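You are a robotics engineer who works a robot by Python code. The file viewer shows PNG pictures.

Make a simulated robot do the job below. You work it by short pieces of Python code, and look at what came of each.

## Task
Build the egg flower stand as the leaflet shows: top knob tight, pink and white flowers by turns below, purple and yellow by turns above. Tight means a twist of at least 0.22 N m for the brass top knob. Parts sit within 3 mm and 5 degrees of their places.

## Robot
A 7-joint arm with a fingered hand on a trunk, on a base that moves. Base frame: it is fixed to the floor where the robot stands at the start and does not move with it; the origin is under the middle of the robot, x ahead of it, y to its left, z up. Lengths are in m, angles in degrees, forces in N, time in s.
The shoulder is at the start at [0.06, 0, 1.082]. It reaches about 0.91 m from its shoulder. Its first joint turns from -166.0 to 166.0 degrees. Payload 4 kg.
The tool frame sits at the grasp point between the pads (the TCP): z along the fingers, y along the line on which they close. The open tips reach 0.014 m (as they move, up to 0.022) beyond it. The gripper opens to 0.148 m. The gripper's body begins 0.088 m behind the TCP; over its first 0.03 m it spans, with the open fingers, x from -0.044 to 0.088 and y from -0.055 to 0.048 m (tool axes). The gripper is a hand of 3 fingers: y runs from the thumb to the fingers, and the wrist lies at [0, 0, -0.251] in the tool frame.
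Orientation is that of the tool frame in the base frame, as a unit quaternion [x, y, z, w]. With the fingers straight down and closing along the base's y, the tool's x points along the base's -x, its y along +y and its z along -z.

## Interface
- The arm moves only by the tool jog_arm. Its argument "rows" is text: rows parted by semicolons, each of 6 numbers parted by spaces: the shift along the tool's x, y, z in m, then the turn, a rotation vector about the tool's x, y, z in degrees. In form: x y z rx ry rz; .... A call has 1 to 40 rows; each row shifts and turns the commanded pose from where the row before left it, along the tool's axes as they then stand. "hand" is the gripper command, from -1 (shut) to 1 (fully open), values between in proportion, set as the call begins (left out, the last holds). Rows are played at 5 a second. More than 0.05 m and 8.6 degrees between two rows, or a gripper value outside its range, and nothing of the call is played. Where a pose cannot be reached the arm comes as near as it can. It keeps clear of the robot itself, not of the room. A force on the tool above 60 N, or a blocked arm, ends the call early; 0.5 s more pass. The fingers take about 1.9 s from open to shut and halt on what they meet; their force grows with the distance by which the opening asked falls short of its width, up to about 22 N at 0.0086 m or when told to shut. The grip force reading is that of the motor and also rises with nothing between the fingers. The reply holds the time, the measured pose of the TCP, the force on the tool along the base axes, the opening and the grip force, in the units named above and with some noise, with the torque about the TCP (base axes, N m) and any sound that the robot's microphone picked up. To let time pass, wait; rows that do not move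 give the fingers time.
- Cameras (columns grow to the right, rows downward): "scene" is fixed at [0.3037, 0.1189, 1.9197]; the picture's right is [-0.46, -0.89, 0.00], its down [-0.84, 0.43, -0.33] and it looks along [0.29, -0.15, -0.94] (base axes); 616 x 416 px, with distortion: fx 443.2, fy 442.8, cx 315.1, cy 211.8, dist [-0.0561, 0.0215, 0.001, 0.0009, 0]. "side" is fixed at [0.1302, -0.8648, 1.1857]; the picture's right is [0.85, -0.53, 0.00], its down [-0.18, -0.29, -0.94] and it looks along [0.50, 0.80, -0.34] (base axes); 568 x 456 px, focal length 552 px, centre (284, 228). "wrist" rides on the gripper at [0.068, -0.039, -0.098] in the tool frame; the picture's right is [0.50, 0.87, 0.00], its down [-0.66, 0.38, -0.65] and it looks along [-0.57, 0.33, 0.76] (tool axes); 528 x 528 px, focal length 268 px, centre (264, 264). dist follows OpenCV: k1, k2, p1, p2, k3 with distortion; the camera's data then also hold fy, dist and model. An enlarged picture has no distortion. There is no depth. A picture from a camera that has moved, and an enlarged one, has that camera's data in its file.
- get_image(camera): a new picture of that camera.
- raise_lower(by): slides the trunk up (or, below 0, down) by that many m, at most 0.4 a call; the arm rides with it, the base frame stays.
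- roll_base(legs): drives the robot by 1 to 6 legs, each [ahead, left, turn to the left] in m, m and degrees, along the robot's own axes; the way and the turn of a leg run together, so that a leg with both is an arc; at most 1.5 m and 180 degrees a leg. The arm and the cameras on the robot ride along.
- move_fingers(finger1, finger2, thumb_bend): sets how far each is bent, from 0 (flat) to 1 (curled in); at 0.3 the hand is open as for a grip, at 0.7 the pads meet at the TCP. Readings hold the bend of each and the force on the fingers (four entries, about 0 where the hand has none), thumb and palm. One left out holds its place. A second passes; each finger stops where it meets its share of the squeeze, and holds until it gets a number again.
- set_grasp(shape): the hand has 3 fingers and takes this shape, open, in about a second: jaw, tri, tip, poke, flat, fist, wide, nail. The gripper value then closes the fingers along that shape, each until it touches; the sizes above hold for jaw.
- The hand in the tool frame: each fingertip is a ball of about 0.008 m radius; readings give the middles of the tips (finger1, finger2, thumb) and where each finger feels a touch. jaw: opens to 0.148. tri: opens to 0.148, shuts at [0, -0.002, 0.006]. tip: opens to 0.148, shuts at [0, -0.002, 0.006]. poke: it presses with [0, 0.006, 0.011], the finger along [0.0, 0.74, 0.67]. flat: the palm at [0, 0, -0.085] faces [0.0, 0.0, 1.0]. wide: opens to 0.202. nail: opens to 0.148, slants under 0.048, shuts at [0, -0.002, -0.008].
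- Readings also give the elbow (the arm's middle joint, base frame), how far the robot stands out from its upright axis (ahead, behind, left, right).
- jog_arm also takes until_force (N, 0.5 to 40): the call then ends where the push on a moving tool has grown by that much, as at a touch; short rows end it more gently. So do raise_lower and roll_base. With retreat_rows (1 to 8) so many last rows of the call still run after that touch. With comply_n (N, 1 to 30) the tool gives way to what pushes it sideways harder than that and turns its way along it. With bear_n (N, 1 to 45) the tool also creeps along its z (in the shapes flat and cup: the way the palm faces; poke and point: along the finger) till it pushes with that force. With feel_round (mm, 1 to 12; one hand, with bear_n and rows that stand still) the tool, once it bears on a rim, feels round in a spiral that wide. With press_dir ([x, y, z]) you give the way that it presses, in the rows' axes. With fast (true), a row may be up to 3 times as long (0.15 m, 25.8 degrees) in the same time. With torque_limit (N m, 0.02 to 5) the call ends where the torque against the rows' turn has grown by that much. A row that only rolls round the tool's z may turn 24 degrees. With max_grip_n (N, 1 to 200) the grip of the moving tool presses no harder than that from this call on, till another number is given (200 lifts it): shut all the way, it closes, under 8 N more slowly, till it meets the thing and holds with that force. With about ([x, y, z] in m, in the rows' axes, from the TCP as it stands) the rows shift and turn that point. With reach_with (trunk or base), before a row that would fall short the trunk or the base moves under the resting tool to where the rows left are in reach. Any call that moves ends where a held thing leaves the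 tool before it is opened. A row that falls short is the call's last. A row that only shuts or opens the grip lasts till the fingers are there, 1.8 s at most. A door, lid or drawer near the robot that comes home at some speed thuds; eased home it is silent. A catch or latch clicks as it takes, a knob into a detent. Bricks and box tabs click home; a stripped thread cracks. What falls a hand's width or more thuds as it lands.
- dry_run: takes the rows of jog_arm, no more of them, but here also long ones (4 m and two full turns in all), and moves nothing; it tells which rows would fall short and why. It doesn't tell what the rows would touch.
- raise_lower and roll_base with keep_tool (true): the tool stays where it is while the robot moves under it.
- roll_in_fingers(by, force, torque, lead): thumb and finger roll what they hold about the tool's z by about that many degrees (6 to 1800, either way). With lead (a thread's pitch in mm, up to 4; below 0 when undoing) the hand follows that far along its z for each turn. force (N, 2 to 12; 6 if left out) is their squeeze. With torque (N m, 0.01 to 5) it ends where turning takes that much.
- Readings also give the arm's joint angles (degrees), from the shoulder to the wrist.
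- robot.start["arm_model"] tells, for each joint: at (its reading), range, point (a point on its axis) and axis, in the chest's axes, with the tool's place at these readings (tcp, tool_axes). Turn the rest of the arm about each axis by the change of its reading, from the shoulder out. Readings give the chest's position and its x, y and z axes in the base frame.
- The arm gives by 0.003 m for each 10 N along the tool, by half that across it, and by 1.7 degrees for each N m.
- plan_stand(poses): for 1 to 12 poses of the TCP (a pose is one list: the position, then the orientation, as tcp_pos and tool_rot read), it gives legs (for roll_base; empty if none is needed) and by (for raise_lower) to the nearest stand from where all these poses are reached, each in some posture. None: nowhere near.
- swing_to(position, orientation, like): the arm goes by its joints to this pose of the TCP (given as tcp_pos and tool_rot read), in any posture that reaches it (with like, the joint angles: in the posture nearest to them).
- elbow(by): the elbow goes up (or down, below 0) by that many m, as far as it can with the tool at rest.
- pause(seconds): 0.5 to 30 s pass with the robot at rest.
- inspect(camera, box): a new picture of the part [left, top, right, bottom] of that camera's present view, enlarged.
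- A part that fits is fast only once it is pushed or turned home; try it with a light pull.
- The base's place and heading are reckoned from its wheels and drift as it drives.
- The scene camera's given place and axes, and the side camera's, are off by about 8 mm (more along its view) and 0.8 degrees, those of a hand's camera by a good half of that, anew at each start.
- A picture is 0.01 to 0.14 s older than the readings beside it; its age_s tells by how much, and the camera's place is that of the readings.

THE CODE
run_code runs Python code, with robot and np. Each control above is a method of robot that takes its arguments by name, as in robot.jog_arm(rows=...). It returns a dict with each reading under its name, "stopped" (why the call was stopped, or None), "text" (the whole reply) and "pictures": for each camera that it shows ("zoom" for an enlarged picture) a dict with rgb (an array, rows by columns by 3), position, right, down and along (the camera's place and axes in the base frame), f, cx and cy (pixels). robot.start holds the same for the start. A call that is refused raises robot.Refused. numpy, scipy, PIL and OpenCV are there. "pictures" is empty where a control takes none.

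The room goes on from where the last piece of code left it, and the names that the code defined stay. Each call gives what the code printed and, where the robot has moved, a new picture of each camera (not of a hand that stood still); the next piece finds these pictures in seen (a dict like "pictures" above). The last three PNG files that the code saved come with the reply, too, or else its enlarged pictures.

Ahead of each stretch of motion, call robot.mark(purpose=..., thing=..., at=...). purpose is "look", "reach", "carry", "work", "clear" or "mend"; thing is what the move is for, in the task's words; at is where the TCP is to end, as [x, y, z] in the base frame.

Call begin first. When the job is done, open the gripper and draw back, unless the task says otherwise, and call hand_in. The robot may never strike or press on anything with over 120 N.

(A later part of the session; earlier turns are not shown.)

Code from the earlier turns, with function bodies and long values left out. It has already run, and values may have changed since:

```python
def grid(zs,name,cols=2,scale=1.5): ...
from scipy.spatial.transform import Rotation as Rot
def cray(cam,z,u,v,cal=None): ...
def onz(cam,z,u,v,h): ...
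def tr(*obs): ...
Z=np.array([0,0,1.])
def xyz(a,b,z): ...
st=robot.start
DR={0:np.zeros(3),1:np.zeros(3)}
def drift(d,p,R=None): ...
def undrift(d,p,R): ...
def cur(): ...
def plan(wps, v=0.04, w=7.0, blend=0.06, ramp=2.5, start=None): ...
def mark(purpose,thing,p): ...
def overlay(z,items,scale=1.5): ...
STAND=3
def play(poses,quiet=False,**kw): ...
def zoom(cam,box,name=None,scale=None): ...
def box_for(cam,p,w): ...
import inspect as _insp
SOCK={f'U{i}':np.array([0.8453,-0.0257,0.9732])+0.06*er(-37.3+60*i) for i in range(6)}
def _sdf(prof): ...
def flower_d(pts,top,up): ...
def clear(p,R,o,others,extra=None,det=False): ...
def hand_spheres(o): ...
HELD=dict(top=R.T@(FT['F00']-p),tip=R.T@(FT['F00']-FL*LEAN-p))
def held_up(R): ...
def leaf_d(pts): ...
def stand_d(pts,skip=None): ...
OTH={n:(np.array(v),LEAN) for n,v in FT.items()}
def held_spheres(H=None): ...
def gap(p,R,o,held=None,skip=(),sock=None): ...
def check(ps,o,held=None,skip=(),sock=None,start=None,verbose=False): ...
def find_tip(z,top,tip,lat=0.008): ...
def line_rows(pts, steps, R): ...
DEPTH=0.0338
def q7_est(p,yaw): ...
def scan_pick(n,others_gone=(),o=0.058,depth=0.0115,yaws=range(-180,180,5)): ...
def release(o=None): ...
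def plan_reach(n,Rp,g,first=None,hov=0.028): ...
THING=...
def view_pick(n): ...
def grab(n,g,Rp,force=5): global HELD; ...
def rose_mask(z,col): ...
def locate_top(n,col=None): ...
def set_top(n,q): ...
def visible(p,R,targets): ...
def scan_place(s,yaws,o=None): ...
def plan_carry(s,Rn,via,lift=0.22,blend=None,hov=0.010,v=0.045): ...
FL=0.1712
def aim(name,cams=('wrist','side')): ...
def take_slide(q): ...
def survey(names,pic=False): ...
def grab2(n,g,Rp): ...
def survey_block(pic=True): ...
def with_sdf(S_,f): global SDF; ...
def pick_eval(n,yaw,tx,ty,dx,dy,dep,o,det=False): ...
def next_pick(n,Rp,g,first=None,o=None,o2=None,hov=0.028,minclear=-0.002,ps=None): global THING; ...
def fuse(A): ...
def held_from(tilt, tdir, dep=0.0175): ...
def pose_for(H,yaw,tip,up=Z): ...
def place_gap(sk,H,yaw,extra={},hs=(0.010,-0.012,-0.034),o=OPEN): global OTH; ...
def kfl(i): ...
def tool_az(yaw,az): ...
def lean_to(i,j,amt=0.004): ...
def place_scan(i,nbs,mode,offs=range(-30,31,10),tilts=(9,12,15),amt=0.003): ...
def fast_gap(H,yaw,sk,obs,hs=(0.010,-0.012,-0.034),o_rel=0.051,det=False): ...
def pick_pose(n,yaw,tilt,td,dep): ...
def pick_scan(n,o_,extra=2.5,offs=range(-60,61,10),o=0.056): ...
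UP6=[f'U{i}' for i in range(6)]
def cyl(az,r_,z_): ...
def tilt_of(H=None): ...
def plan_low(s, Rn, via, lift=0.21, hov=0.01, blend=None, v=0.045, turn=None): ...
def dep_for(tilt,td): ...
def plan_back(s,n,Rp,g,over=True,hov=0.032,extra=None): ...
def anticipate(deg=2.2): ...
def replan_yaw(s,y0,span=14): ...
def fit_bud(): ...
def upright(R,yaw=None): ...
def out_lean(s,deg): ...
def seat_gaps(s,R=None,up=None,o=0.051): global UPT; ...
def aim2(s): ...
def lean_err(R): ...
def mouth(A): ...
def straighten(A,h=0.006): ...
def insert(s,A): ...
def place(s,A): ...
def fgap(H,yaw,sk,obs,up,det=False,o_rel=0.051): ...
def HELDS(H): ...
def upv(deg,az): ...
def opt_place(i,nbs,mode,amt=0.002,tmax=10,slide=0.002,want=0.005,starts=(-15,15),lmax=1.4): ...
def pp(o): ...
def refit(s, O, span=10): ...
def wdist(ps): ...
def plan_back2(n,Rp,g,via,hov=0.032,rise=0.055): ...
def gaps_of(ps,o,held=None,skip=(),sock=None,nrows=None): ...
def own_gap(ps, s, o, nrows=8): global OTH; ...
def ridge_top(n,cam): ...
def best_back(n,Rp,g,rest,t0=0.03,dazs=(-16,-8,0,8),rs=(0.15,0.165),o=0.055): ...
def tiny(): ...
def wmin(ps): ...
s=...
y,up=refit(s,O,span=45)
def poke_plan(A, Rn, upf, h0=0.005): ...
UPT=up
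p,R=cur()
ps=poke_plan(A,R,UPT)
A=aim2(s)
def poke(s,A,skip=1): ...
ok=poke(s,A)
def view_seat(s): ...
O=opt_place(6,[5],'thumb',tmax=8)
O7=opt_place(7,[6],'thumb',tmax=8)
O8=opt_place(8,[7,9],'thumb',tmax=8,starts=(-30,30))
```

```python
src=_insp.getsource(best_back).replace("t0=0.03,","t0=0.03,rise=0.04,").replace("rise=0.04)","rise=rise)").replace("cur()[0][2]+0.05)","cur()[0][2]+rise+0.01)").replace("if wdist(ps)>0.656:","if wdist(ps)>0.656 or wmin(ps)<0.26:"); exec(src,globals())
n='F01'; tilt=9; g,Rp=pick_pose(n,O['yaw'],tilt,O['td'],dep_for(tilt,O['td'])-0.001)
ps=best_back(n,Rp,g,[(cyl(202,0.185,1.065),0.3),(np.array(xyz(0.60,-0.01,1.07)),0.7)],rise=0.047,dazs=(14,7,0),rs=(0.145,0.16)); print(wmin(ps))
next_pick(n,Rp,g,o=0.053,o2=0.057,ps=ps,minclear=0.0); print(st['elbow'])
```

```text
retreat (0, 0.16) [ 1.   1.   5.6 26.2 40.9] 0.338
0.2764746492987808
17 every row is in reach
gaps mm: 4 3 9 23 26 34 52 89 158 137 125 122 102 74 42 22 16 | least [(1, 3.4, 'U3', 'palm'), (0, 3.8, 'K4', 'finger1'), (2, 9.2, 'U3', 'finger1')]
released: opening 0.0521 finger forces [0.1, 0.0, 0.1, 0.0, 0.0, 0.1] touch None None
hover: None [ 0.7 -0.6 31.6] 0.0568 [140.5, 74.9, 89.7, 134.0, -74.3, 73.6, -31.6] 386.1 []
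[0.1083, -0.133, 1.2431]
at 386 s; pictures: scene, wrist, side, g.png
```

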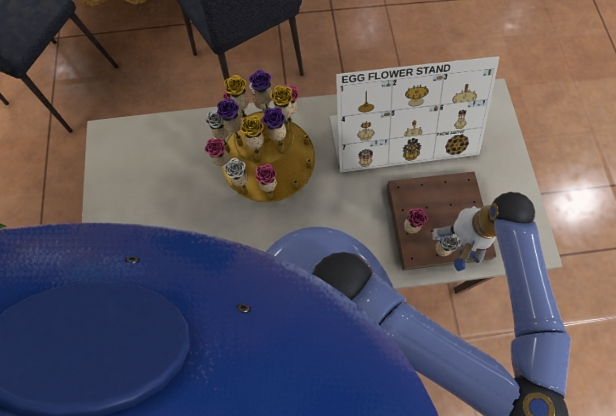

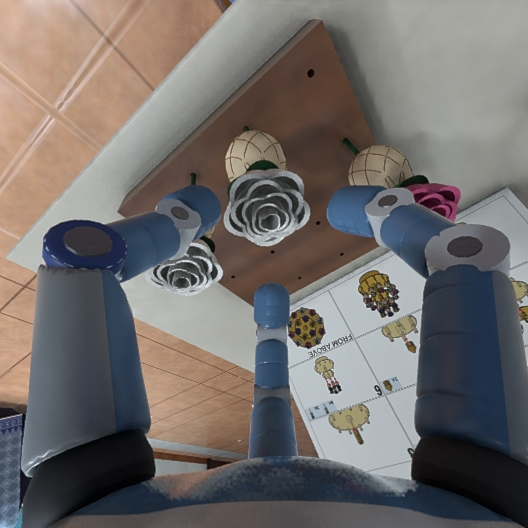

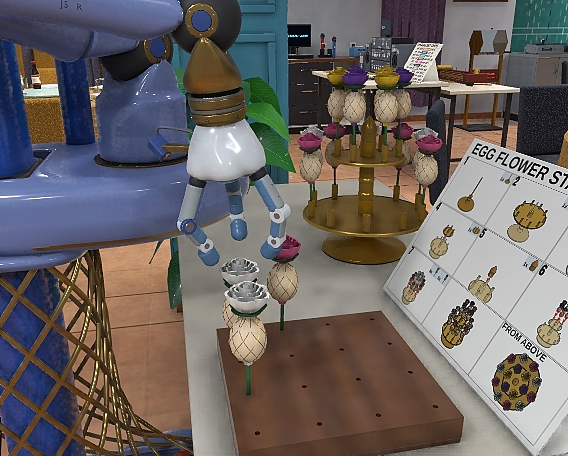

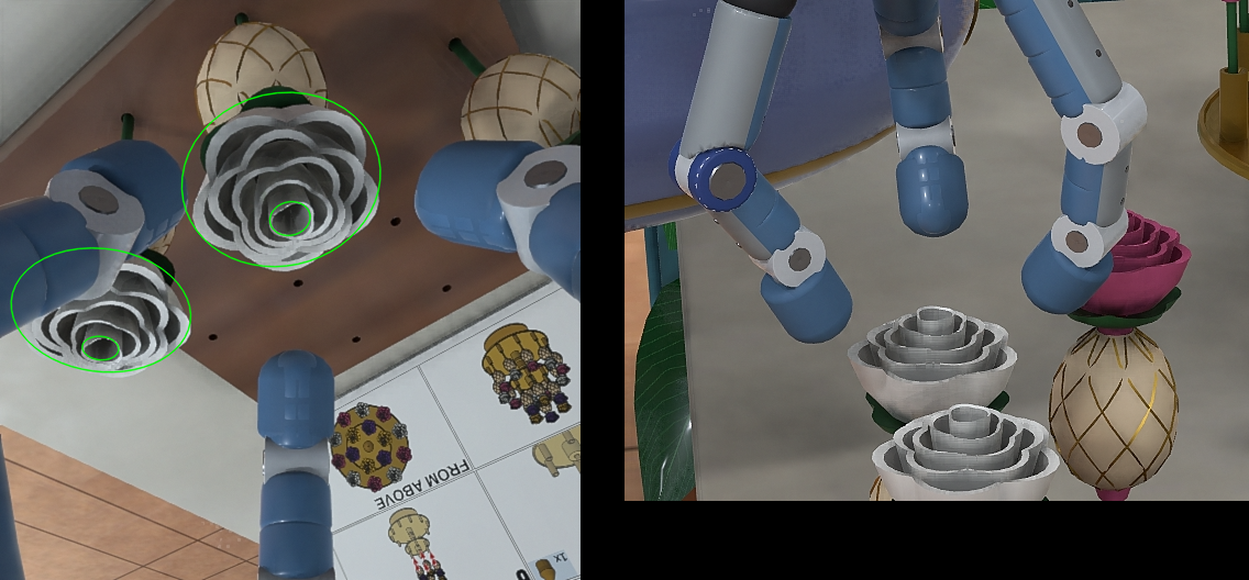

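```python
find_tip.__defaults__=(0.008,)
def aim3(s):
    # first a wide search with the wrist camera, then the fine aim
    q,_=fit_bud(); take_slide(q); p,R=cur(); top=p+R@HELD['top']; tip=p+R@HELD['tip']
    z=zoom('wrist',box_for('wrist',tip,110)); f=find_tip(z,top,tip,lat=0.022)
    if f is not None and 0.0035<f[1]<0.0058:
        o,d=cray('wrist',z,*f[0]); b=d@(o-top); q=o+d*(-b+np.sqrt(b*b-(o-top)@(o-top)+FL*FL)); HELD['tip']=R.T@(q-p)
    A=aim2(s)
    if 'tip_wrist' in A:
        ps=poke_plan(A,R,UPT); G=[gap(*drift(DR[STAND],*x),0.043 if k<12 else 0.051,sock=s) for k,x in enumerate(ps[:13])]; g_=min(G); print('poke gap %.1f'%(g_[0]*1000),g_[1:],'lean err %.1f'%lean_err(R))
    return A
survey(UP6+['K2','K3','K4','K5']); tiny()
if grab2(n,g,Rp):
    print(np.round(tilt_of(),1)); anticipate(1.5); s='K6'; y,UPT=refit(s,O); Rn=upright(cur()[1],y)
    ps,tgt,c=plan_low(s,Rn,[cyl(218,0.24,0.955),cyl(207,0.16,0.895)],lift=0.21,turn=[0.9,1],blend=[0.07,0.05,0.03]); print(wmin(ps))
    if c>0.003 and wmin(ps)>0.262:
        mark('carry',THING,tgt-(DEPTH+0.01)*Z); r=play(ps); print(r['elbow']); A=aim3(s)
```

```text
U0 [-1.8  6.9] 0.96 | U1 [4.4 2.4] 0.95 | U2 [0.3 3.8] 0.94 | U3 [-4.  -1.7] 0.94 | U4 [-1.1  7.7] 0.95 | U5 [-4.4  5.1] 0.95 | K2 [5.  2.2] 0.96 | K3 [-4.8  5.8] 0.96 | K4 [-8.   4.3] 0.98 | K5 [-8.7  2.1] 0.97 | 
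down: None [ 1.   0.2 -0.2] [-1.0, -0.3, 0.6] [0.0, 0.0, 0.0, 0.0, 0.1, 0.0] None
shut: opening 0.0429 forces [5.0, 4.1, 0.0, 0.0, 5.1, 0.0] ft [-0.01, 0.05, 0.41] 
 tips [[0.0246, 0.015, 0.0061], [-0.0241, 0.0143, 0.0058], [-0.0004, -0.0294, 0.0059]] 
 touch [[0.0203, 0.0111, 0.0043], [-0.0199, 0.0113, 0.0042], [0.0005, -0.0227, 0.005]]
   contact below top 12.2 r 23.6   contact below top 12.8 r 23.3   contact below top 18.6 r 21.3
slide 1.8 mm, score 0.84 (next 0.38), aside -0.4
[  9.1 -96.7]
place yaw 274.6 (planned 272.7), flower lean 1.5 {'U4': 3.5, 'K5': 5.3}
18 every row is in reach
gaps mm: 16 20 21 20 33 42 52 39 39 53 83 121 87 53 29 21 19 17 | least [(0, 16.4, 'F02', 'held'), (17, 17.2, 'U4', 'held'), (16, 19.1, 'U4', 'finger1')]
0.315469705376438
stopped: None | time: 393.4 | tcp_pos: [0.7281, -0.0546, 1.0229] | tool_rot: [0.677, 0.731, 0.064, 0.045] | ft_force: [-0.6, -0.1, -0.8] | wrist_torque: [-0.03, -0.01, 0.0] | opening: 0.0407 | finger_force: 4.8 | bend: [0.61, 0.61, 0.59] | finger forces: [2.9, 2.0, 0.0, 0.1, 3.6, 0.2] | joint angles: [71.0, 23.9, 88.2, 135.7, -34.7, 39.6, 16.7]
   track err mm/deg [-1.47  0.77 -0.57] [ 0.12  0.2  -0.08] {"joints allow a turn about the tool's z of": [190.0, -220.0]}
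[0.4352, -0.1325, 1.4592]
slide 11.2 mm, score 0.73 (next 0.42), aside -1.6
slide 0.4 mm, score 0.87 (next 0.34), aside -0.4
socket by wrist [ 0.4 -0.2  0. ] score 0.87
wrist: tip - socket [ 8.3  7.3 21.9] width 4.5
side: tip right of socket 2.4 above 22.2 L 0.1708 width 4.2 n [ 0.8 -0.6  0. ]
lean of flower 6.10 deg [-0.094 -0.049  0.994] top in tool [ -1.1   1.  -23.5]
fused [ 8.2  7.3 22.1]
tilt [  3.6 -69.8] gaps if seated {'U4': (-4.8, 'palm'), 'K5': (-1.5, 'f1')}
poke gap -0.4 ('K5', 'finger1') lean err 4.7
at 393 s; pictures: scene, wrist, side, n.png, a.png
```

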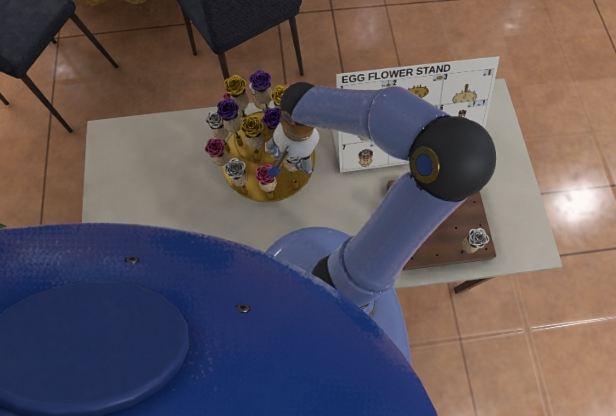

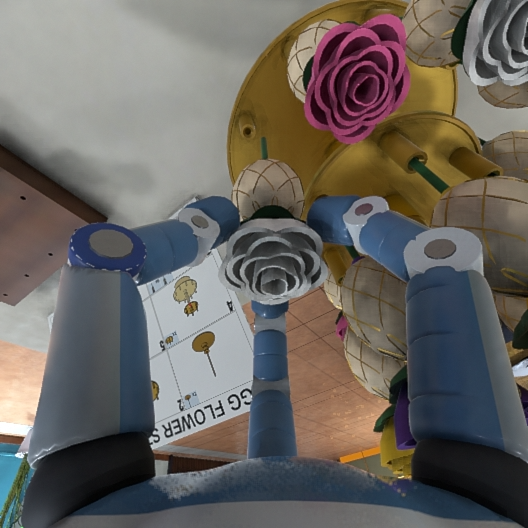

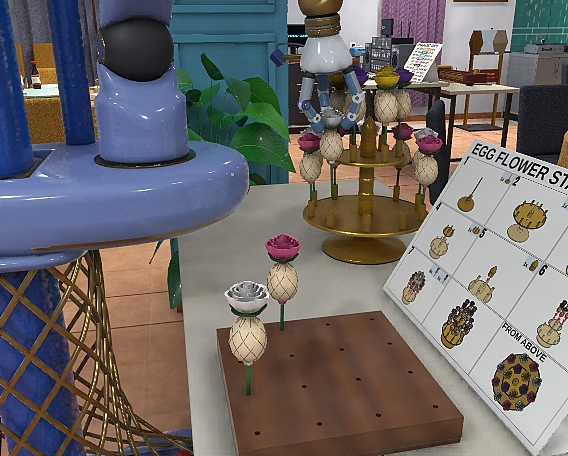

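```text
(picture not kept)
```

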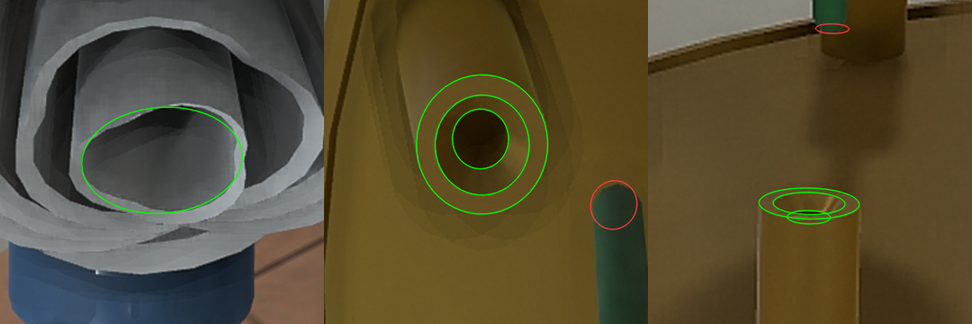

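```python
def best_turn(s,A,ds=(-9,-6,-3,0,3,6,9)):
    p,R=cur(); out=[]
    for d in ds:
        Rn=Rot.from_euler('z',d,degrees=True).as_matrix()@R; ps=poke_plan(A,Rn,UPT)
        g_=min(gap(*drift(DR[STAND],*ps[k]),0.043 if k<12 else 0.051,sock=s) for k in (0,7,9,12)); out.append((min(g_[0],0.003)-0.00003*abs(d),d,g_,Rn))
    print([(d,round(g_[0]*1000,1),g_[1]) for _,d,g_,_2 in out]); return max(out,key=lambda x:x[0])[3]
def over_mouth(s,A,Rn):
    q=drift(DR[STAND],*poke_plan(A,Rn,UPT)[0]); ps=plan([q],v=0.007,w=2.5,ramp=1); c=check(ps,0.042,held_spheres(),sock=s)
    if c[0]<0.001: return None
    r=play(ps,quiet=True); return aim3(s)
Rn=best_turn(s,A); A=over_mouth(s,A,Rn); print(st['touch'],st['finger forces'])
```

```text
[(-9, 2.7, 'U4'), (-6, 2.9, 'U4'), (-3, 1.7, 'K5'), (0, -0.4, 'K5'), (3, -2.2, 'K5'), (6, -3.7, 'K5'), (9, -5.3, 'K5')]
gaps mm: 17 15 14 15 | least [(2, 14.5, 'U4', 'palm'), (3, 14.9, 'U4', 'palm'), (1, 15.1, 'U4', 'palm')]
slide 0.0 mm, score 0.89 (next 0.29), aside 0.0
slide 0.0 mm, score 0.89 (next 0.29), aside 0.0
socket by wrist [ 0.7 -1.   0. ] score 0.67
wrist: tip - socket [-0.6  0.4  5.5] width 4.6
side: tip right of socket -0.5 above 5.1 L 0.1715 width 4.5 n [ 0.8 -0.6  0. ]
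lean of flower 6.17 deg [-0.1   -0.039  0.994] top in tool [ -1.1   0.9 -23.5]
fused [-0.5  0.3  5.3]
tilt [  3.5 -70. ] gaps if seated {'U3': (8.2, 'f1'), 'U4': (-5.5, 'palm'), 'K5': (3.3, 'f1')}
poke gap 2.6 ('U4', 'palm') lean err 4.7
[[0.0182, 0.0088, 0.0028], [-0.0186, 0.0086, 0.0028], [0.0004, -0.0207, 0.0037]] [2.9, 1.8, 0.1, 0.0, 3.7, 0.0]
at 395 s; pictures: scene, wrist, side, a.png
```

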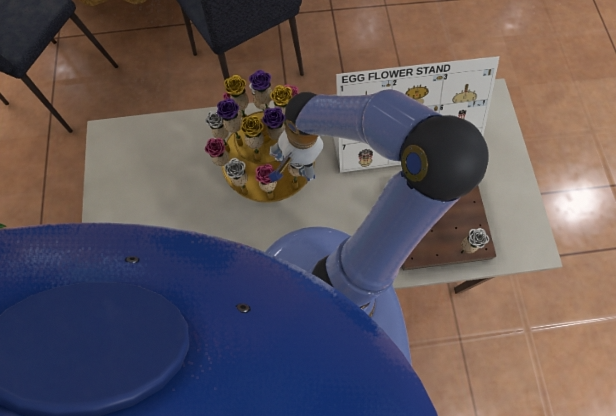

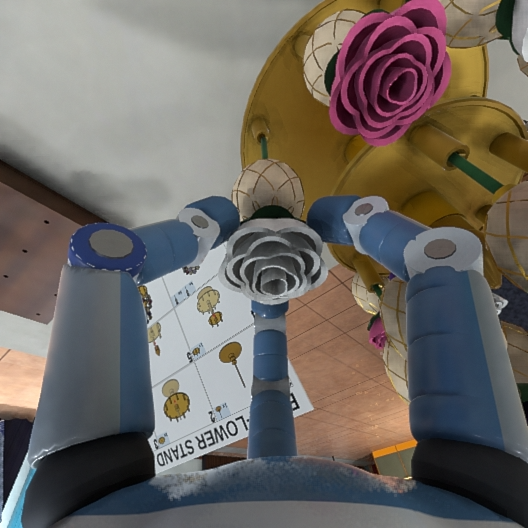

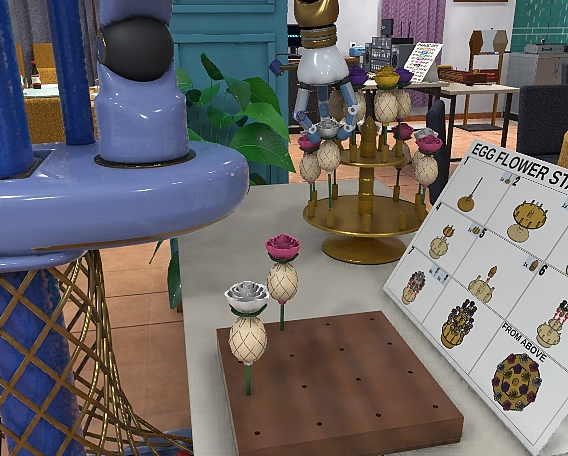

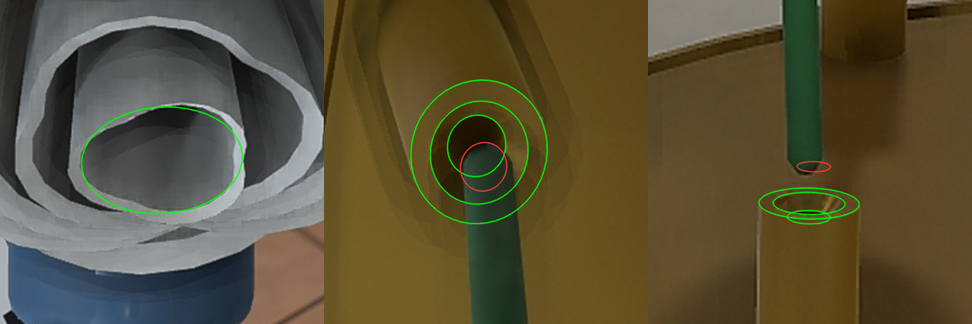

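```python
ok=poke(s,A); print(ok); view_seat(s)
O=opt_place(7,[6],'thumb',tmax=8,slide=0.006); pp(O); pick_scan('F10',O,extra=0)
O8=opt_place(8,[9],'thumb',tmax=8,slide=0.006,starts=(15,30)); pp(O8)
O8=opt_place(8,[7,9],'thumb',tmax=8,slide=0.006,starts=(-30,30)); pp(O8)
```

```text
poke:  | depth 38.0 ft [0.0, 0.5, 0.4] opening 0.0374 [3.6, 2.1, 0.0, 0.0, 3.1, 0.1] [[0.0179, 0.008, 0.0026], [-0.017, 0.0091, 0.0027], [0.001, -0.0197, 0.0002]] []
True
K7 d -7 tilt 6.9 lean-az 48 td -145 q7 -62 flower 1.4 at 52 {'U5': 4.9, 'U4': 4.9, 'K6': 4.9}
F10 for K7 q7 -115 -60:30/30 -50:30/31 -40:30/31 -30:30/32 -20:30/32 -10:30/32 +0:30/32 +10:30/32 +20:30/32 +30:30/32 +40:30/32 +50:30/32 +60:30/31
K8 d 31 tilt 8.0 lean-az 8 td -67 q7 -136 flower 0.8 at 14 {'U5': 5.0}
K8 d 37 tilt 8.0 lean-az 39 td -92 q7 -142 flower 1.4 at 44 {'U5': 5.0, 'K7': 5.0}
at 398 s; pictures: scene, wrist, side, g.png
```

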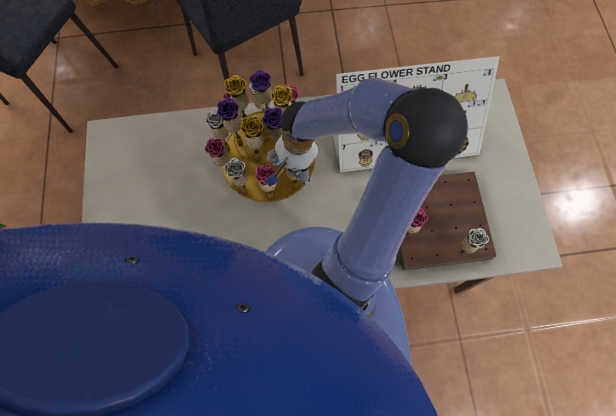

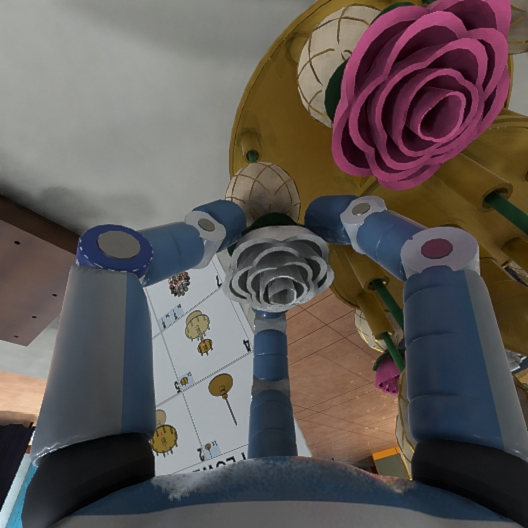

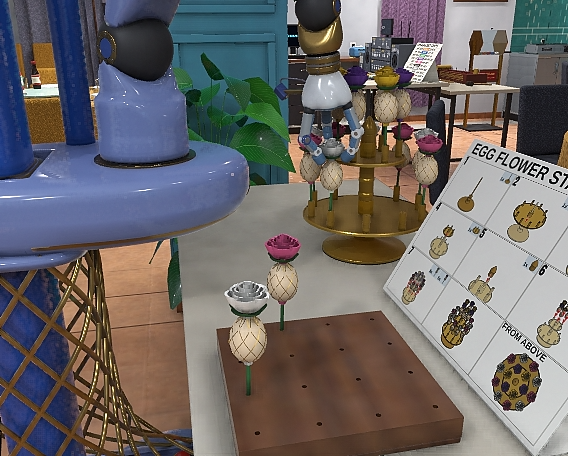

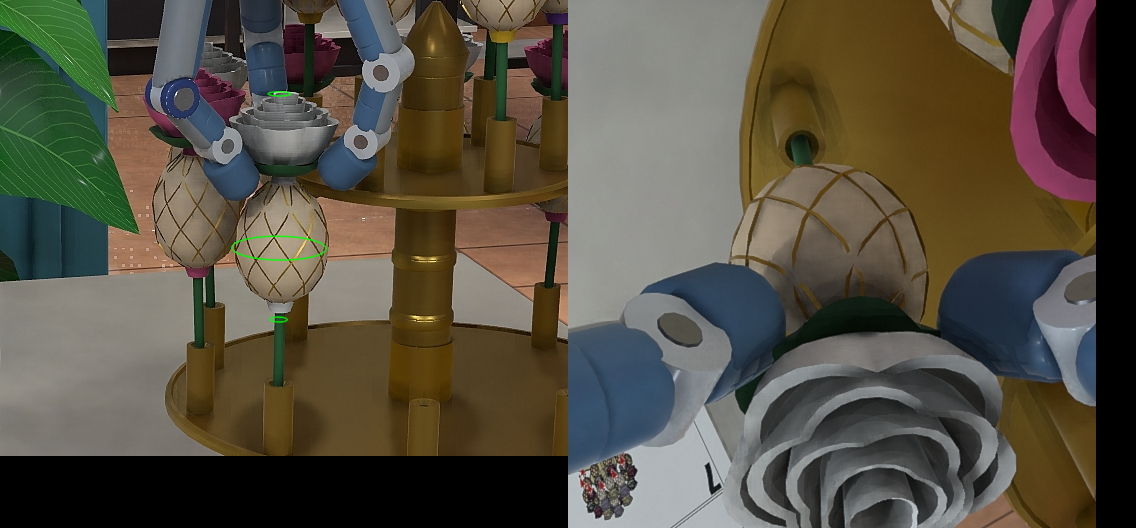

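```python
n='F10'; tilt=7.5; g,Rp=pick_pose(n,O['yaw']-12,tilt,O['td'],dep_for(tilt,O['td']))
ps=best_back(n,Rp,g,[(cyl(215,0.24,1.06),0.4)],rise=0.056,dazs=(14,7,0),rs=(0.145,0.16)); print(wmin(ps))
next_pick(n,Rp,g,o=0.054,o2=0.0575,ps=ps,minclear=-0.001); print(st['elbow'])
```

```text
retreat (0, 0.16) [ 0.9  0.2  2.6 21.1 34.2] 0.34
0.2920607067305477
14 every row is in reach
gaps mm: 6 1 3 26 47 72 107 134 113 98 72 41 23 17 | least [(1, 1.4, 'U4', 'palm'), (2, 3.2, 'U4', 'palm'), (0, 5.6, 'U4', 'palm')]
released: opening 0.0527 finger forces [0.0, 0.1, 0.0, 0.1, 0.1, 0.0] touch None None
hover: None [-0.9 -0.1 31.5] 0.0575 [117.5, 61.2, 83.1, 134.5, -65.1, 68.3, -42.9] 402.5 []
[0.2066, -0.2184, 1.3126]
at 403 s; pictures: scene, wrist, side, g.png
```

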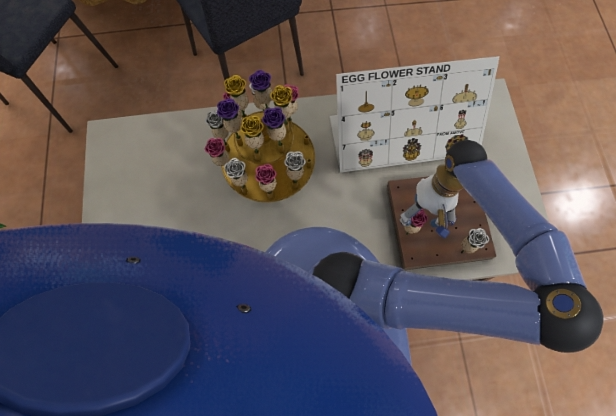

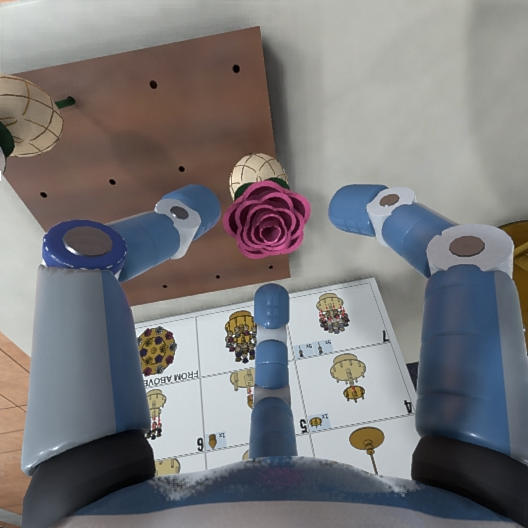

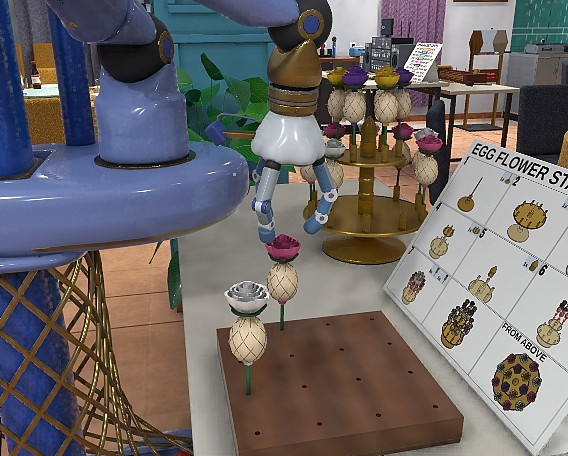

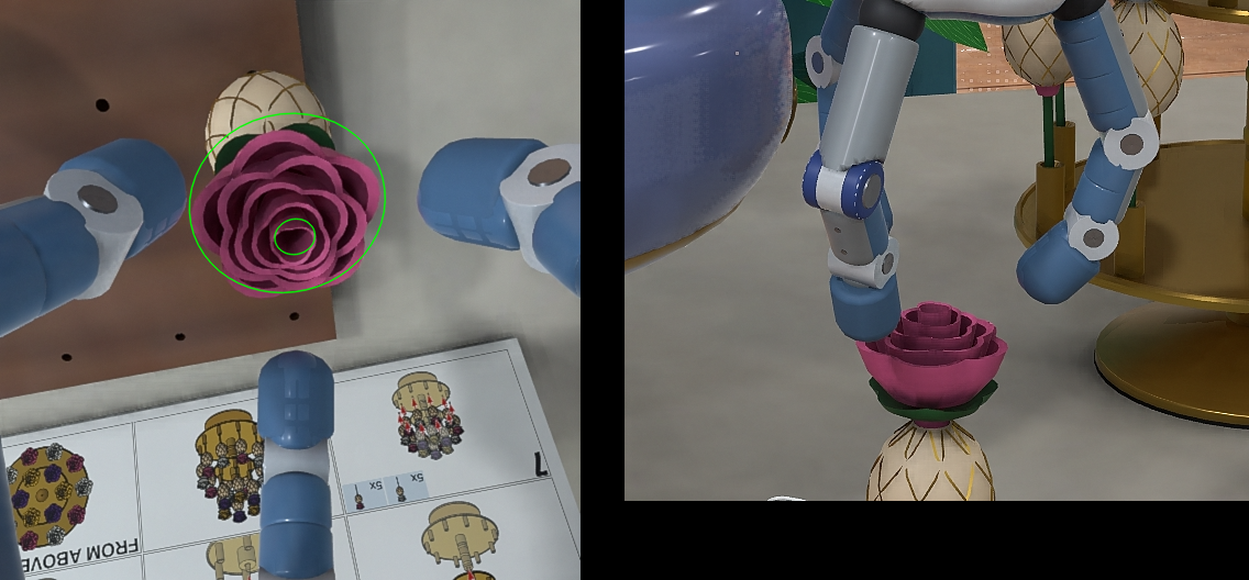

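```python
survey(UP6+['K2','K3','K4','K5','K6']); tiny()
if grab2(n,g,Rp):
    print(np.round(tilt_of(),1)); anticipate(1.5); s='K7'; y,UPT=refit(s,O); Rn=upright(cur()[1],y)
    ps,tgt,c=plan_low(s,Rn,[cyl(236,0.17,0.895)],lift=0.14,blend=[0.07,0.04],v=0.035); print(wmin(ps))
    if c>0.003 and wmin(ps)>0.262:
        mark('carry',THING,tgt-(DEPTH+0.01)*Z); r=play(ps); print(r['elbow']); A=aim3(s)
```

```text
U0 [-1.8  6.9] 0.96 | U1 [4.5 2.3] 0.95 | U2 [0.4 3.4] 0.95 | U3 [-4.1 -1.8] 0.94 | U4 [-1.   7.6] 0.95 | U5 [-4.4  4.9] 0.95 | K2 [5.  1.2] 0.95 | K3 [-0.4  6.9] 0.94 | K4 [-8.1  4.4] 0.97 | K5 [-8.5  2.2] 0.98 | K6 [-4.3 -5. ] 0.95 | 
down: None [-0.4  0.3  0.2] [0.1, 0.1, 0.8] [0.1, 0.0, 0.0, 0.1, 0.0, 0.0] None
shut: opening 0.0401 forces [4.2, 4.7, 0.0, 0.1, 4.5, 0.0] ft [0.0, -0.02, 0.2] 
 tips [[0.0241, 0.0136, 0.0065], [-0.0259, 0.0144, 0.0051], [0.0, -0.0271, 0.0059]] 
 touch [[0.0202, 0.0104, 0.0036], [-0.0216, 0.0111, 0.0045], [-0.001, -0.0228, 0.005]]
   contact below top 12.1 r 22.7   contact below top 17.4 r 23.8   contact below top 18.3 r 22.9
slide 3.8 mm, score 0.87 (next 0.54), aside -0.8
[   7.5 -145.1]
place yaw 312.4 (planned 313.4), flower lean 1.5 {'U5': 4.1, 'U4': 3.9, 'K6': 3.9}
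17 every row is in reach
gaps mm: 70 77 83 95 108 125 153 181 154 126 101 81 61 34 19 11 8 | least [(16, 8.3, 'U4', 'finger1'), (15, 10.7, 'U4', 'finger1'), (14, 19.2, 'U4', 'finger1')]
0.32137428537147594
stopped: None | time: 409.4 | tcp_pos: [0.7725, -0.118, 1.0201] | tool_rot: [0.406, 0.912, 0.054, -0.034] | ft_force: [-0.2, -0.3, -0.5] | wrist_torque: [-0.01, 0.03, -0.04] | opening: 0.0404 | finger_force: 5.0 | bend: [0.59, 0.58, 0.6] | finger forces: [3.7, 5.0, 0.1, 0.0, 4.5, 0.0] | joint angles: [60.4, 50.6, 82.4, 114.0, -47.2, 67.6, -21.1]
   track err mm/deg [ 0.37  0.77 -0.15] [-0.11  0.27 -0.25] {"joints allow a turn about the tool's z of": [230.0, -170.0]}
[0.4846, -0.2471, 1.3593]
slide 0.5 mm, score 0.84 (next 0.45), aside 0.0
slide 0.8 mm, score 0.84 (next 0.56), aside 0.4
socket by wrist [ 0.9 -0.3  0. ] score 0.78
wrist: tip - socket [ 0.5 -0.1 11.2] width 4.5
side: tip right of socket 1.4 above 7.6 L 0.1748 width 4.5 n [ 0.76 -0.65  0.  ]
lean of flower 1.10 deg [-0.005 -0.018  1.   ] top in tool [  1.7   0.8 -16.5]
fused [ 1.2 -0.1  9.1]
tilt [   6.5 -150.6] gaps if seated {'U4': (3.9, 'f1'), 'U5': (4.4, 'palm'), 'K6': (4.4, 'f1')}
poke gap 3.3 ('U4', 'finger1') lean err 0.8
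at 409 s; pictures: scene, wrist, side, n.png, a.png
```

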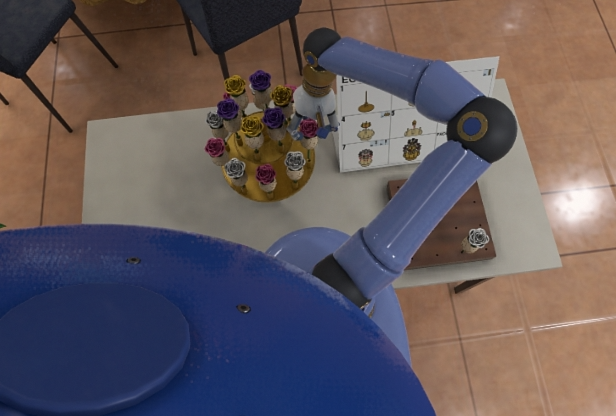

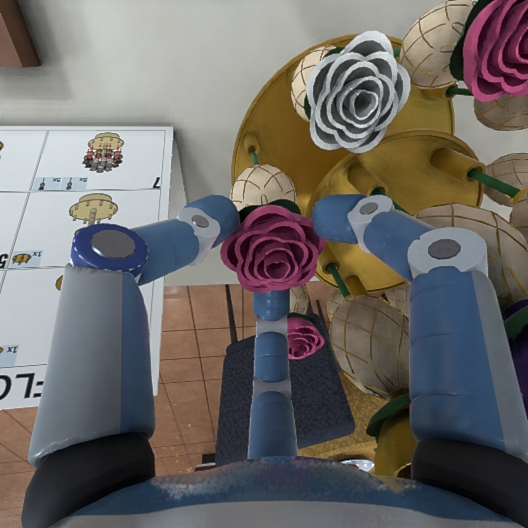

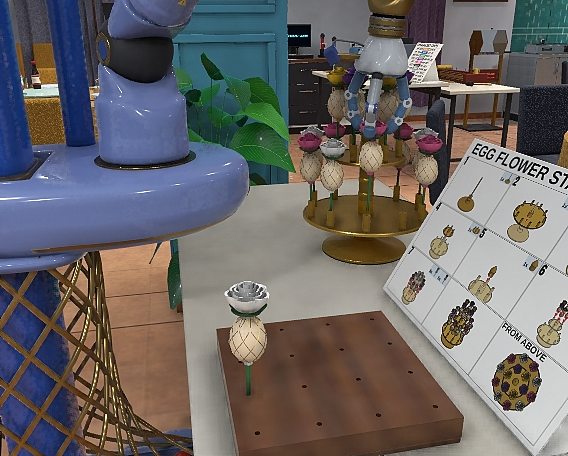

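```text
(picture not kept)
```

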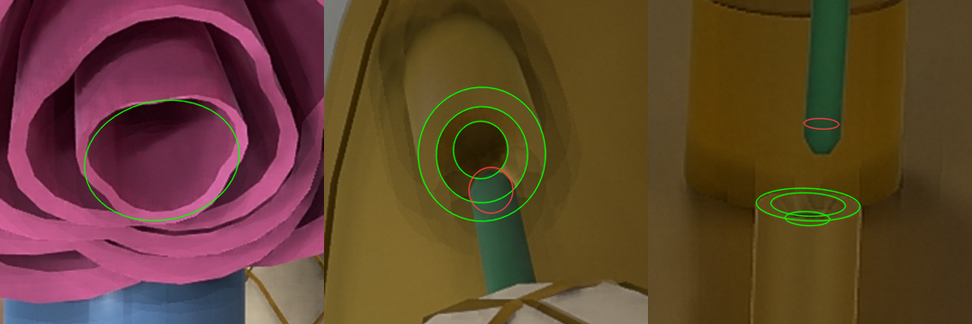

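```python
q=onz('wrist',A['wrist'][0],*A['wrist'][3][0],A['tip_side'][2]); p,R=cur(); d=R.T@(q-p)-HELD['tip']; HELD['tip']=HELD['tip']+d; A['tip_wrist']=q; print(np.round((q-A['Sw'])*1000,1))
t1=ridge_top('K9','wrist')
ok=place(s,A); print(ok)
t2=ridge_top('K9','side'); grid([t for t in (t1,t2) if t],'t.png',cols=2,scale=0.8)
print(np.round((OTH['K9'][0]-SOCK['K9'])*1000,1))
```

```text
[ 1.6 -0.1  7.6]
K9 by wrist [-8.  -3.2] score 0.37 next 0.36
insert: stopped in row 14: the force on the tool changed by as much  | depth [ 0.6 -0.3 34.8] ft [0.0, 0.7, -0.1] opening 0.0409 [2.8, 5.3, 0.0, 0.0, 5.1, 0.0] []
True
K9 by side [-1.6 -8. ] score 0.38 next 0.33
[ -1.2  -3.8 137.3]
at 413 s; pictures: scene, wrist, side, t.png
```

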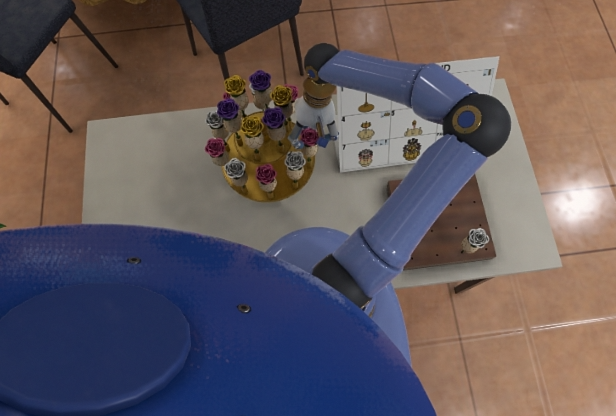

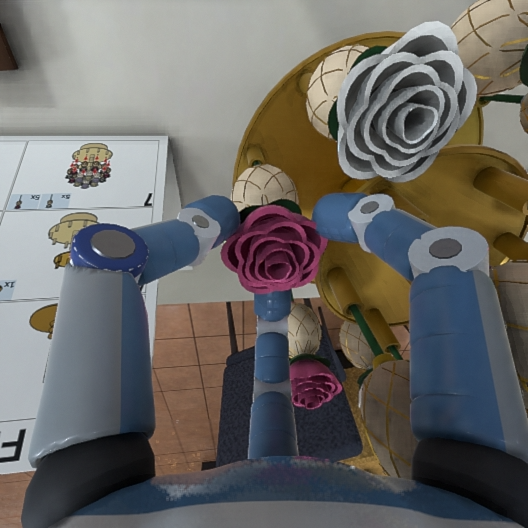

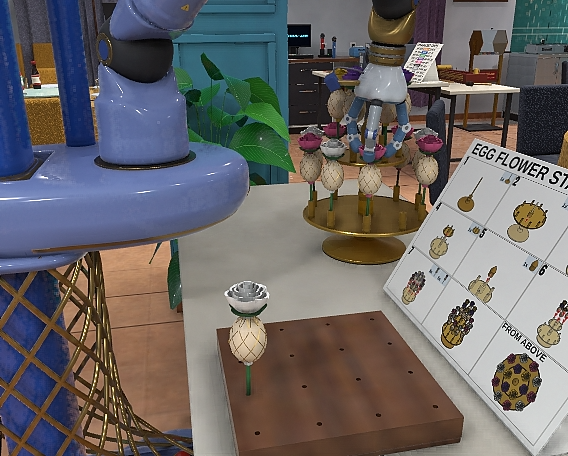

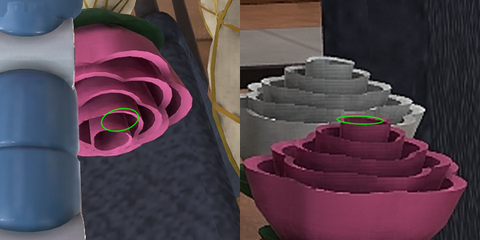

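```python
t9=OTH['K9'][0]
za=zoom('wrist',box_for('wrist',t9,88)); zb=zoom('side',box_for('side',t9,95))
it=[('circ',SOCK['K9']+(FL-DEPTH)*Z,0.005,(0,255,0))]
Z9=[za,zb]; grid([overlay(z,it,1) for z in Z9],'g.png',cols=2,scale=1.2); print(za['rgb'].shape,zb['rgb'].shape)
```

```text
(528, 528, 3) (456, 568, 3)
at 413 s; pictures: g.png
```

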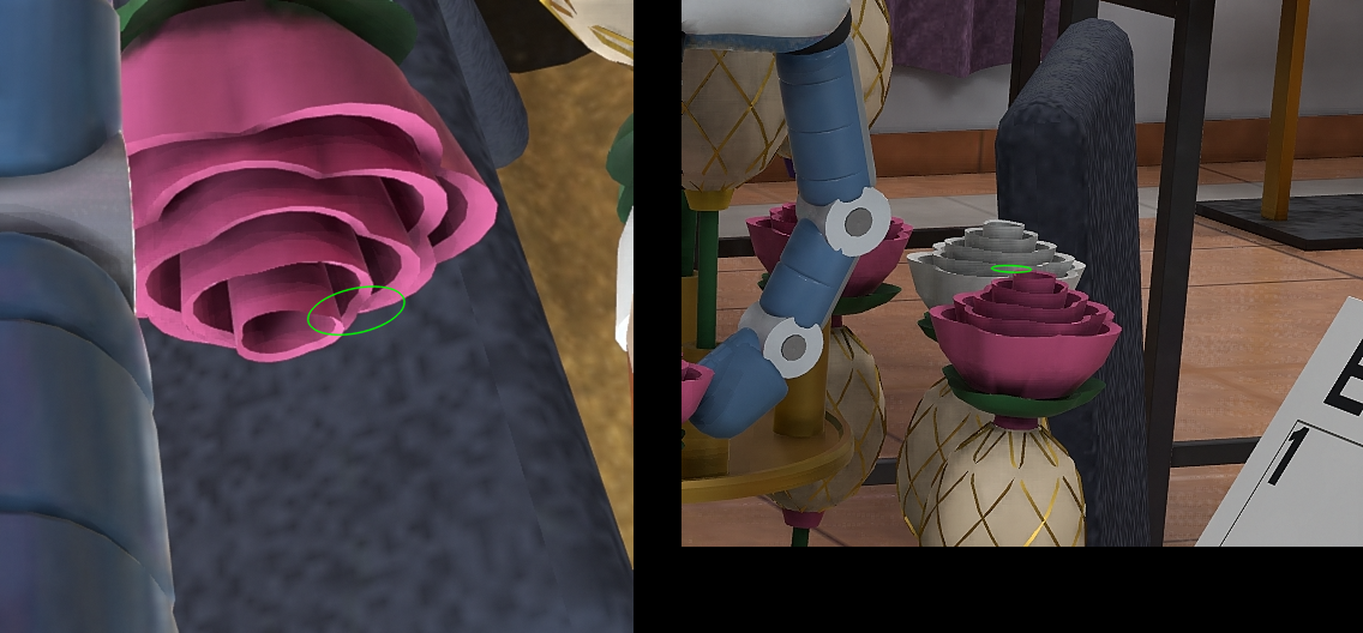

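```python
q,e=tr(('wrist',za,289/1.2,335/1.2),('side',zb,(1034-681.6)/1.2,276/1.2)); print(np.round((q-SOCK['K9'])*1000,1),np.round(np.array(e)*1000,1))
set_top('K9',np.append(q[:2],SOCK['K9'][2]+FL-DEPTH))
keep=OTH['K7']
for nm,t in (('as put',keep),('towards',lean_to(8,7,0.007))):
    OTH['K7']=t
    for mode in ('thumb','f1'):
        O8=opt_place(8,[7,9],mode,tmax=8,slide=0.004,starts=(-35,35)); print(nm,mode,end=' '); pp(O8)
OTH['K7']=keep; tiny()
```

```text
[  1.   -7.3 137. ] [0.5 0.5]
as put thumb K8 d 37 tilt 8.0 lean-az 40 td -93 q7 -142 flower 1.4 at 44 {'U5': 4.7, 'K7': 4.7}
as put f1 K8 d 37 tilt 8.0 lean-az 36 td 31 q7 97 flower 1.4 at 47 {'U5': 5.0, 'K7': 5.0}
towards thumb K8 d 39 tilt 8.0 lean-az 48 td -100 q7 -144 flower 1.4 at 50 {'U5': 3.4, 'K7': 3.4}
towards f1 K8 d 39 tilt 8.0 lean-az 40 td 30 q7 96 flower 1.4 at 53 {'U5': 3.7, 'K7': 3.7}
at 413 s; pictures: n.png
```

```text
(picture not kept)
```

```python
O=opt_place(8,[7,9],'thumb',tmax=8,slide=0.004,starts=(35,)); pp(O)
n='F02'; tilt=9; g,Rp=pick_pose(n,-8,tilt,O['td'],dep_for(tilt,O['td']))
ps=best_back(n,Rp,g,[],rise=0.043,dazs=(0,7,-7),rs=(0.16,0.175)); print(wmin(ps))
next_pick(n,Rp,g,o=0.052,o2=0.057,ps=ps,minclear=0.0); print(st['elbow'])
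```

```text
K8 d 37 tilt 8.0 lean-az 40 td -93 q7 -142 flower 1.4 at 44 {'U5': 4.7, 'K7': 4.7}
retreat (0, 0.16) [ 2.9  2.9  7.5 22.6 41.9] 0.43
0.36914142668109895
16 every row is in reach
gaps mm: 3 4 13 41 68 102 143 191 159 132 113 98 73 40 21 15 | least [(0, 2.7, 'U4', 'finger1'), (1, 4.3, 'U4', 'finger1'), (2, 13.5, 'U4', 'finger1')]
released: opening 0.0517 finger forces [0.0, 0.1, 0.0, 0.1, 0.0, 0.0] touch None None
hover: None [ 1.5 -0.8 31.9] 0.0561 [127.2, 77.7, 87.7, 113.8, -72.7, 89.2, -117.1] 417.5 []
[0.1456, -0.2006, 1.2216]
at 417 s; pictures: scene, wrist, side, g.png
```

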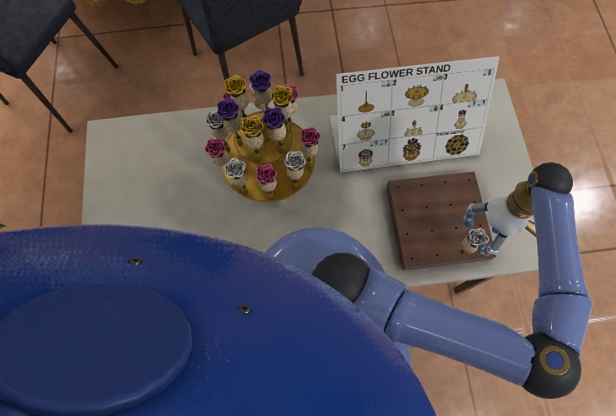

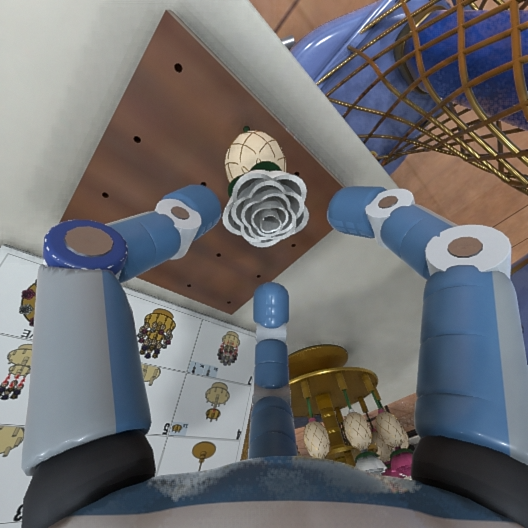

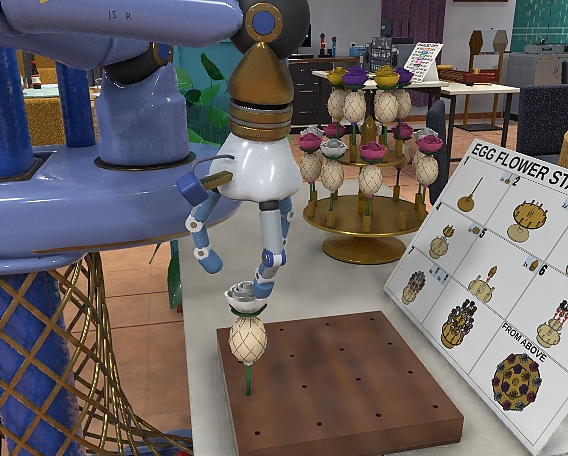

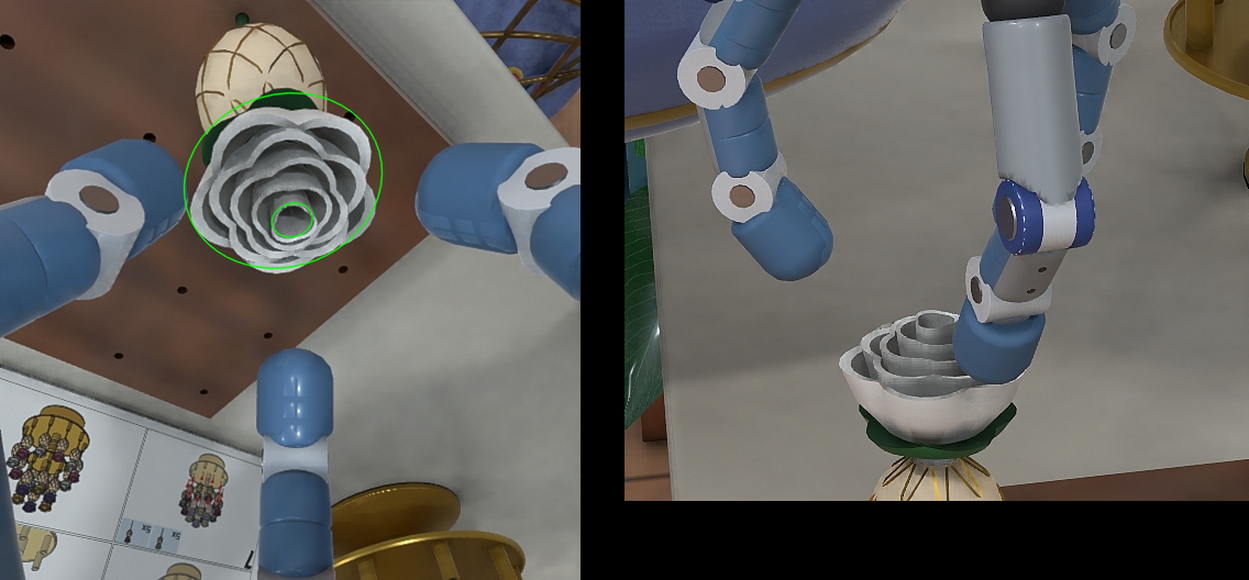

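```python
survey(UP6+['K2','K3','K4','K5','K6','K7']); tiny()
if grab2(n,g,Rp):
    print(np.round(tilt_of(),1)); anticipate(1.3); s='K8'; y,UPT=refit(s,O); Rn=upright(cur()[1],y)
    ps,tgt,c=plan_low(s,Rn,[cyl(248,0.22,0.915),cyl(262,0.16,0.895)],lift=0.13,turn=[0.9,1],blend=[0.07,0.04,0.03],v=0.035); print(wmin(ps))
    if c>0.003 and wmin(ps)>0.262:
        mark('carry',THING,tgt-(DEPTH+0.01)*Z); r=play(ps); print(r['elbow']); A=aim3(s)
```

```text
U0 [-1.8  6.9] 0.96 | U1 [4.7 2.4] 0.95 | U2 [0.6 3.2] 0.95 | U3 [-4.4 -2.7] 0.95 | U4 [-1.   7.6] 0.95 | U5 [-4.4  4.9] 0.96 | K2 [5.2 2.3] 0.96 | K3 [-4.1  6.6] 0.95 | K4 [-8.3  4.3] 0.97 | K5 [-8.6  1.6] 0.97 | K6 [-0.4 -4.1] 0.96 | K7 [-0.7 -5. ] 0.96 | 
down: None [0.3 1.3 0.2] [-0.3, 0.2, 0.2] [0.0, 0.0, 0.1, 0.0, 0.0, 0.1] None
shut: opening 0.0413 forces [4.4, 4.2, 0.1, 0.0, 4.8, 0.0] ft [-0.14, -0.22, 0.31] 
 tips [[0.0259, 0.0156, 0.006], [-0.025, 0.0142, 0.0062], [0.0002, -0.0282, 0.0066]] 
 touch [[0.0209, 0.013, 0.0036], [-0.0204, 0.0125, 0.0042], [0.0015, -0.0222, 0.0058]]
   contact below top 11.6 r 24.8   contact below top 12.6 r 24.9   contact below top 19.4 r 20.4
slide 1.9 mm, score 0.89 (next 0.42), aside 0.0
[  9.  -93.4]
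place yaw 392.3 (planned 393.1), flower lean 1.5 {'U5': 4.5, 'K7': 4.5}
23 every row is in reach
gaps mm: 151 153 156 162 167 171 176 179 180 181 182 168 147 126 104 83 62 41 34 18 12 6 4 | least [(22, 4.2, 'U5', 'finger2'), (21, 5.5, 'U5', 'finger2'), (20, 12.0, 'U5', 'finger2')]
0.4157871113477697
stopped: None | time: 425.8 | tcp_pos: [0.8394, -0.1456, 1.0237] | tool_rot: [-0.275, 0.958, 0.074, -0.027] | ft_force: [0.1, -0.4, -1.8] | wrist_torque: [0.02, -0.04, -0.01] | opening: 0.0413 | finger_force: 5.0 | bend: [0.59, 0.59, 0.59] | finger forces: [3.5, 3.5, 0.0, 0.0, 3.1, 0.0] | joint angles: [48.2, 67.7, 87.0, 93.0, -59.0, 88.3, -99.5]
   track err mm/deg [-0.78 -0.87  0.46] [-0.17 -0.01 -0.01] {"joints allow a turn about the tool's z of": [360.0, -80.0]}
[0.5502, -0.2743, 1.2802]
slide 4.4 mm, score 0.74 (next 0.43), aside -0.4
slide 0.9 mm, score 0.79 (next 0.48), aside -0.4
socket by wrist [1.1 0.9 0. ] score 0.88
wrist: tip - socket [-7.3  4.2 16.1] width 4.8
side: tip right of socket -7.7 above 14.4 L 0.1729 width 4.7 n [ 0.72 -0.7   0.  ]
lean of flower 4.52 deg [ 0.053 -0.059  0.997] top in tool [ -0.3   1.4 -17.4]
fused [-7.2  4.6 15.1]
tilt [  4.6 -89.8] gaps if seated {'U5': (-0.1, 'palm'), 'U0': (11.0, 'f2'), 'K7': (1.3, 'f1')}
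poke gap 2.0 ('K7', 'finger1') lean err 3.1
at 426 s; pictures: scene, wrist, side, n.png, a.png
```

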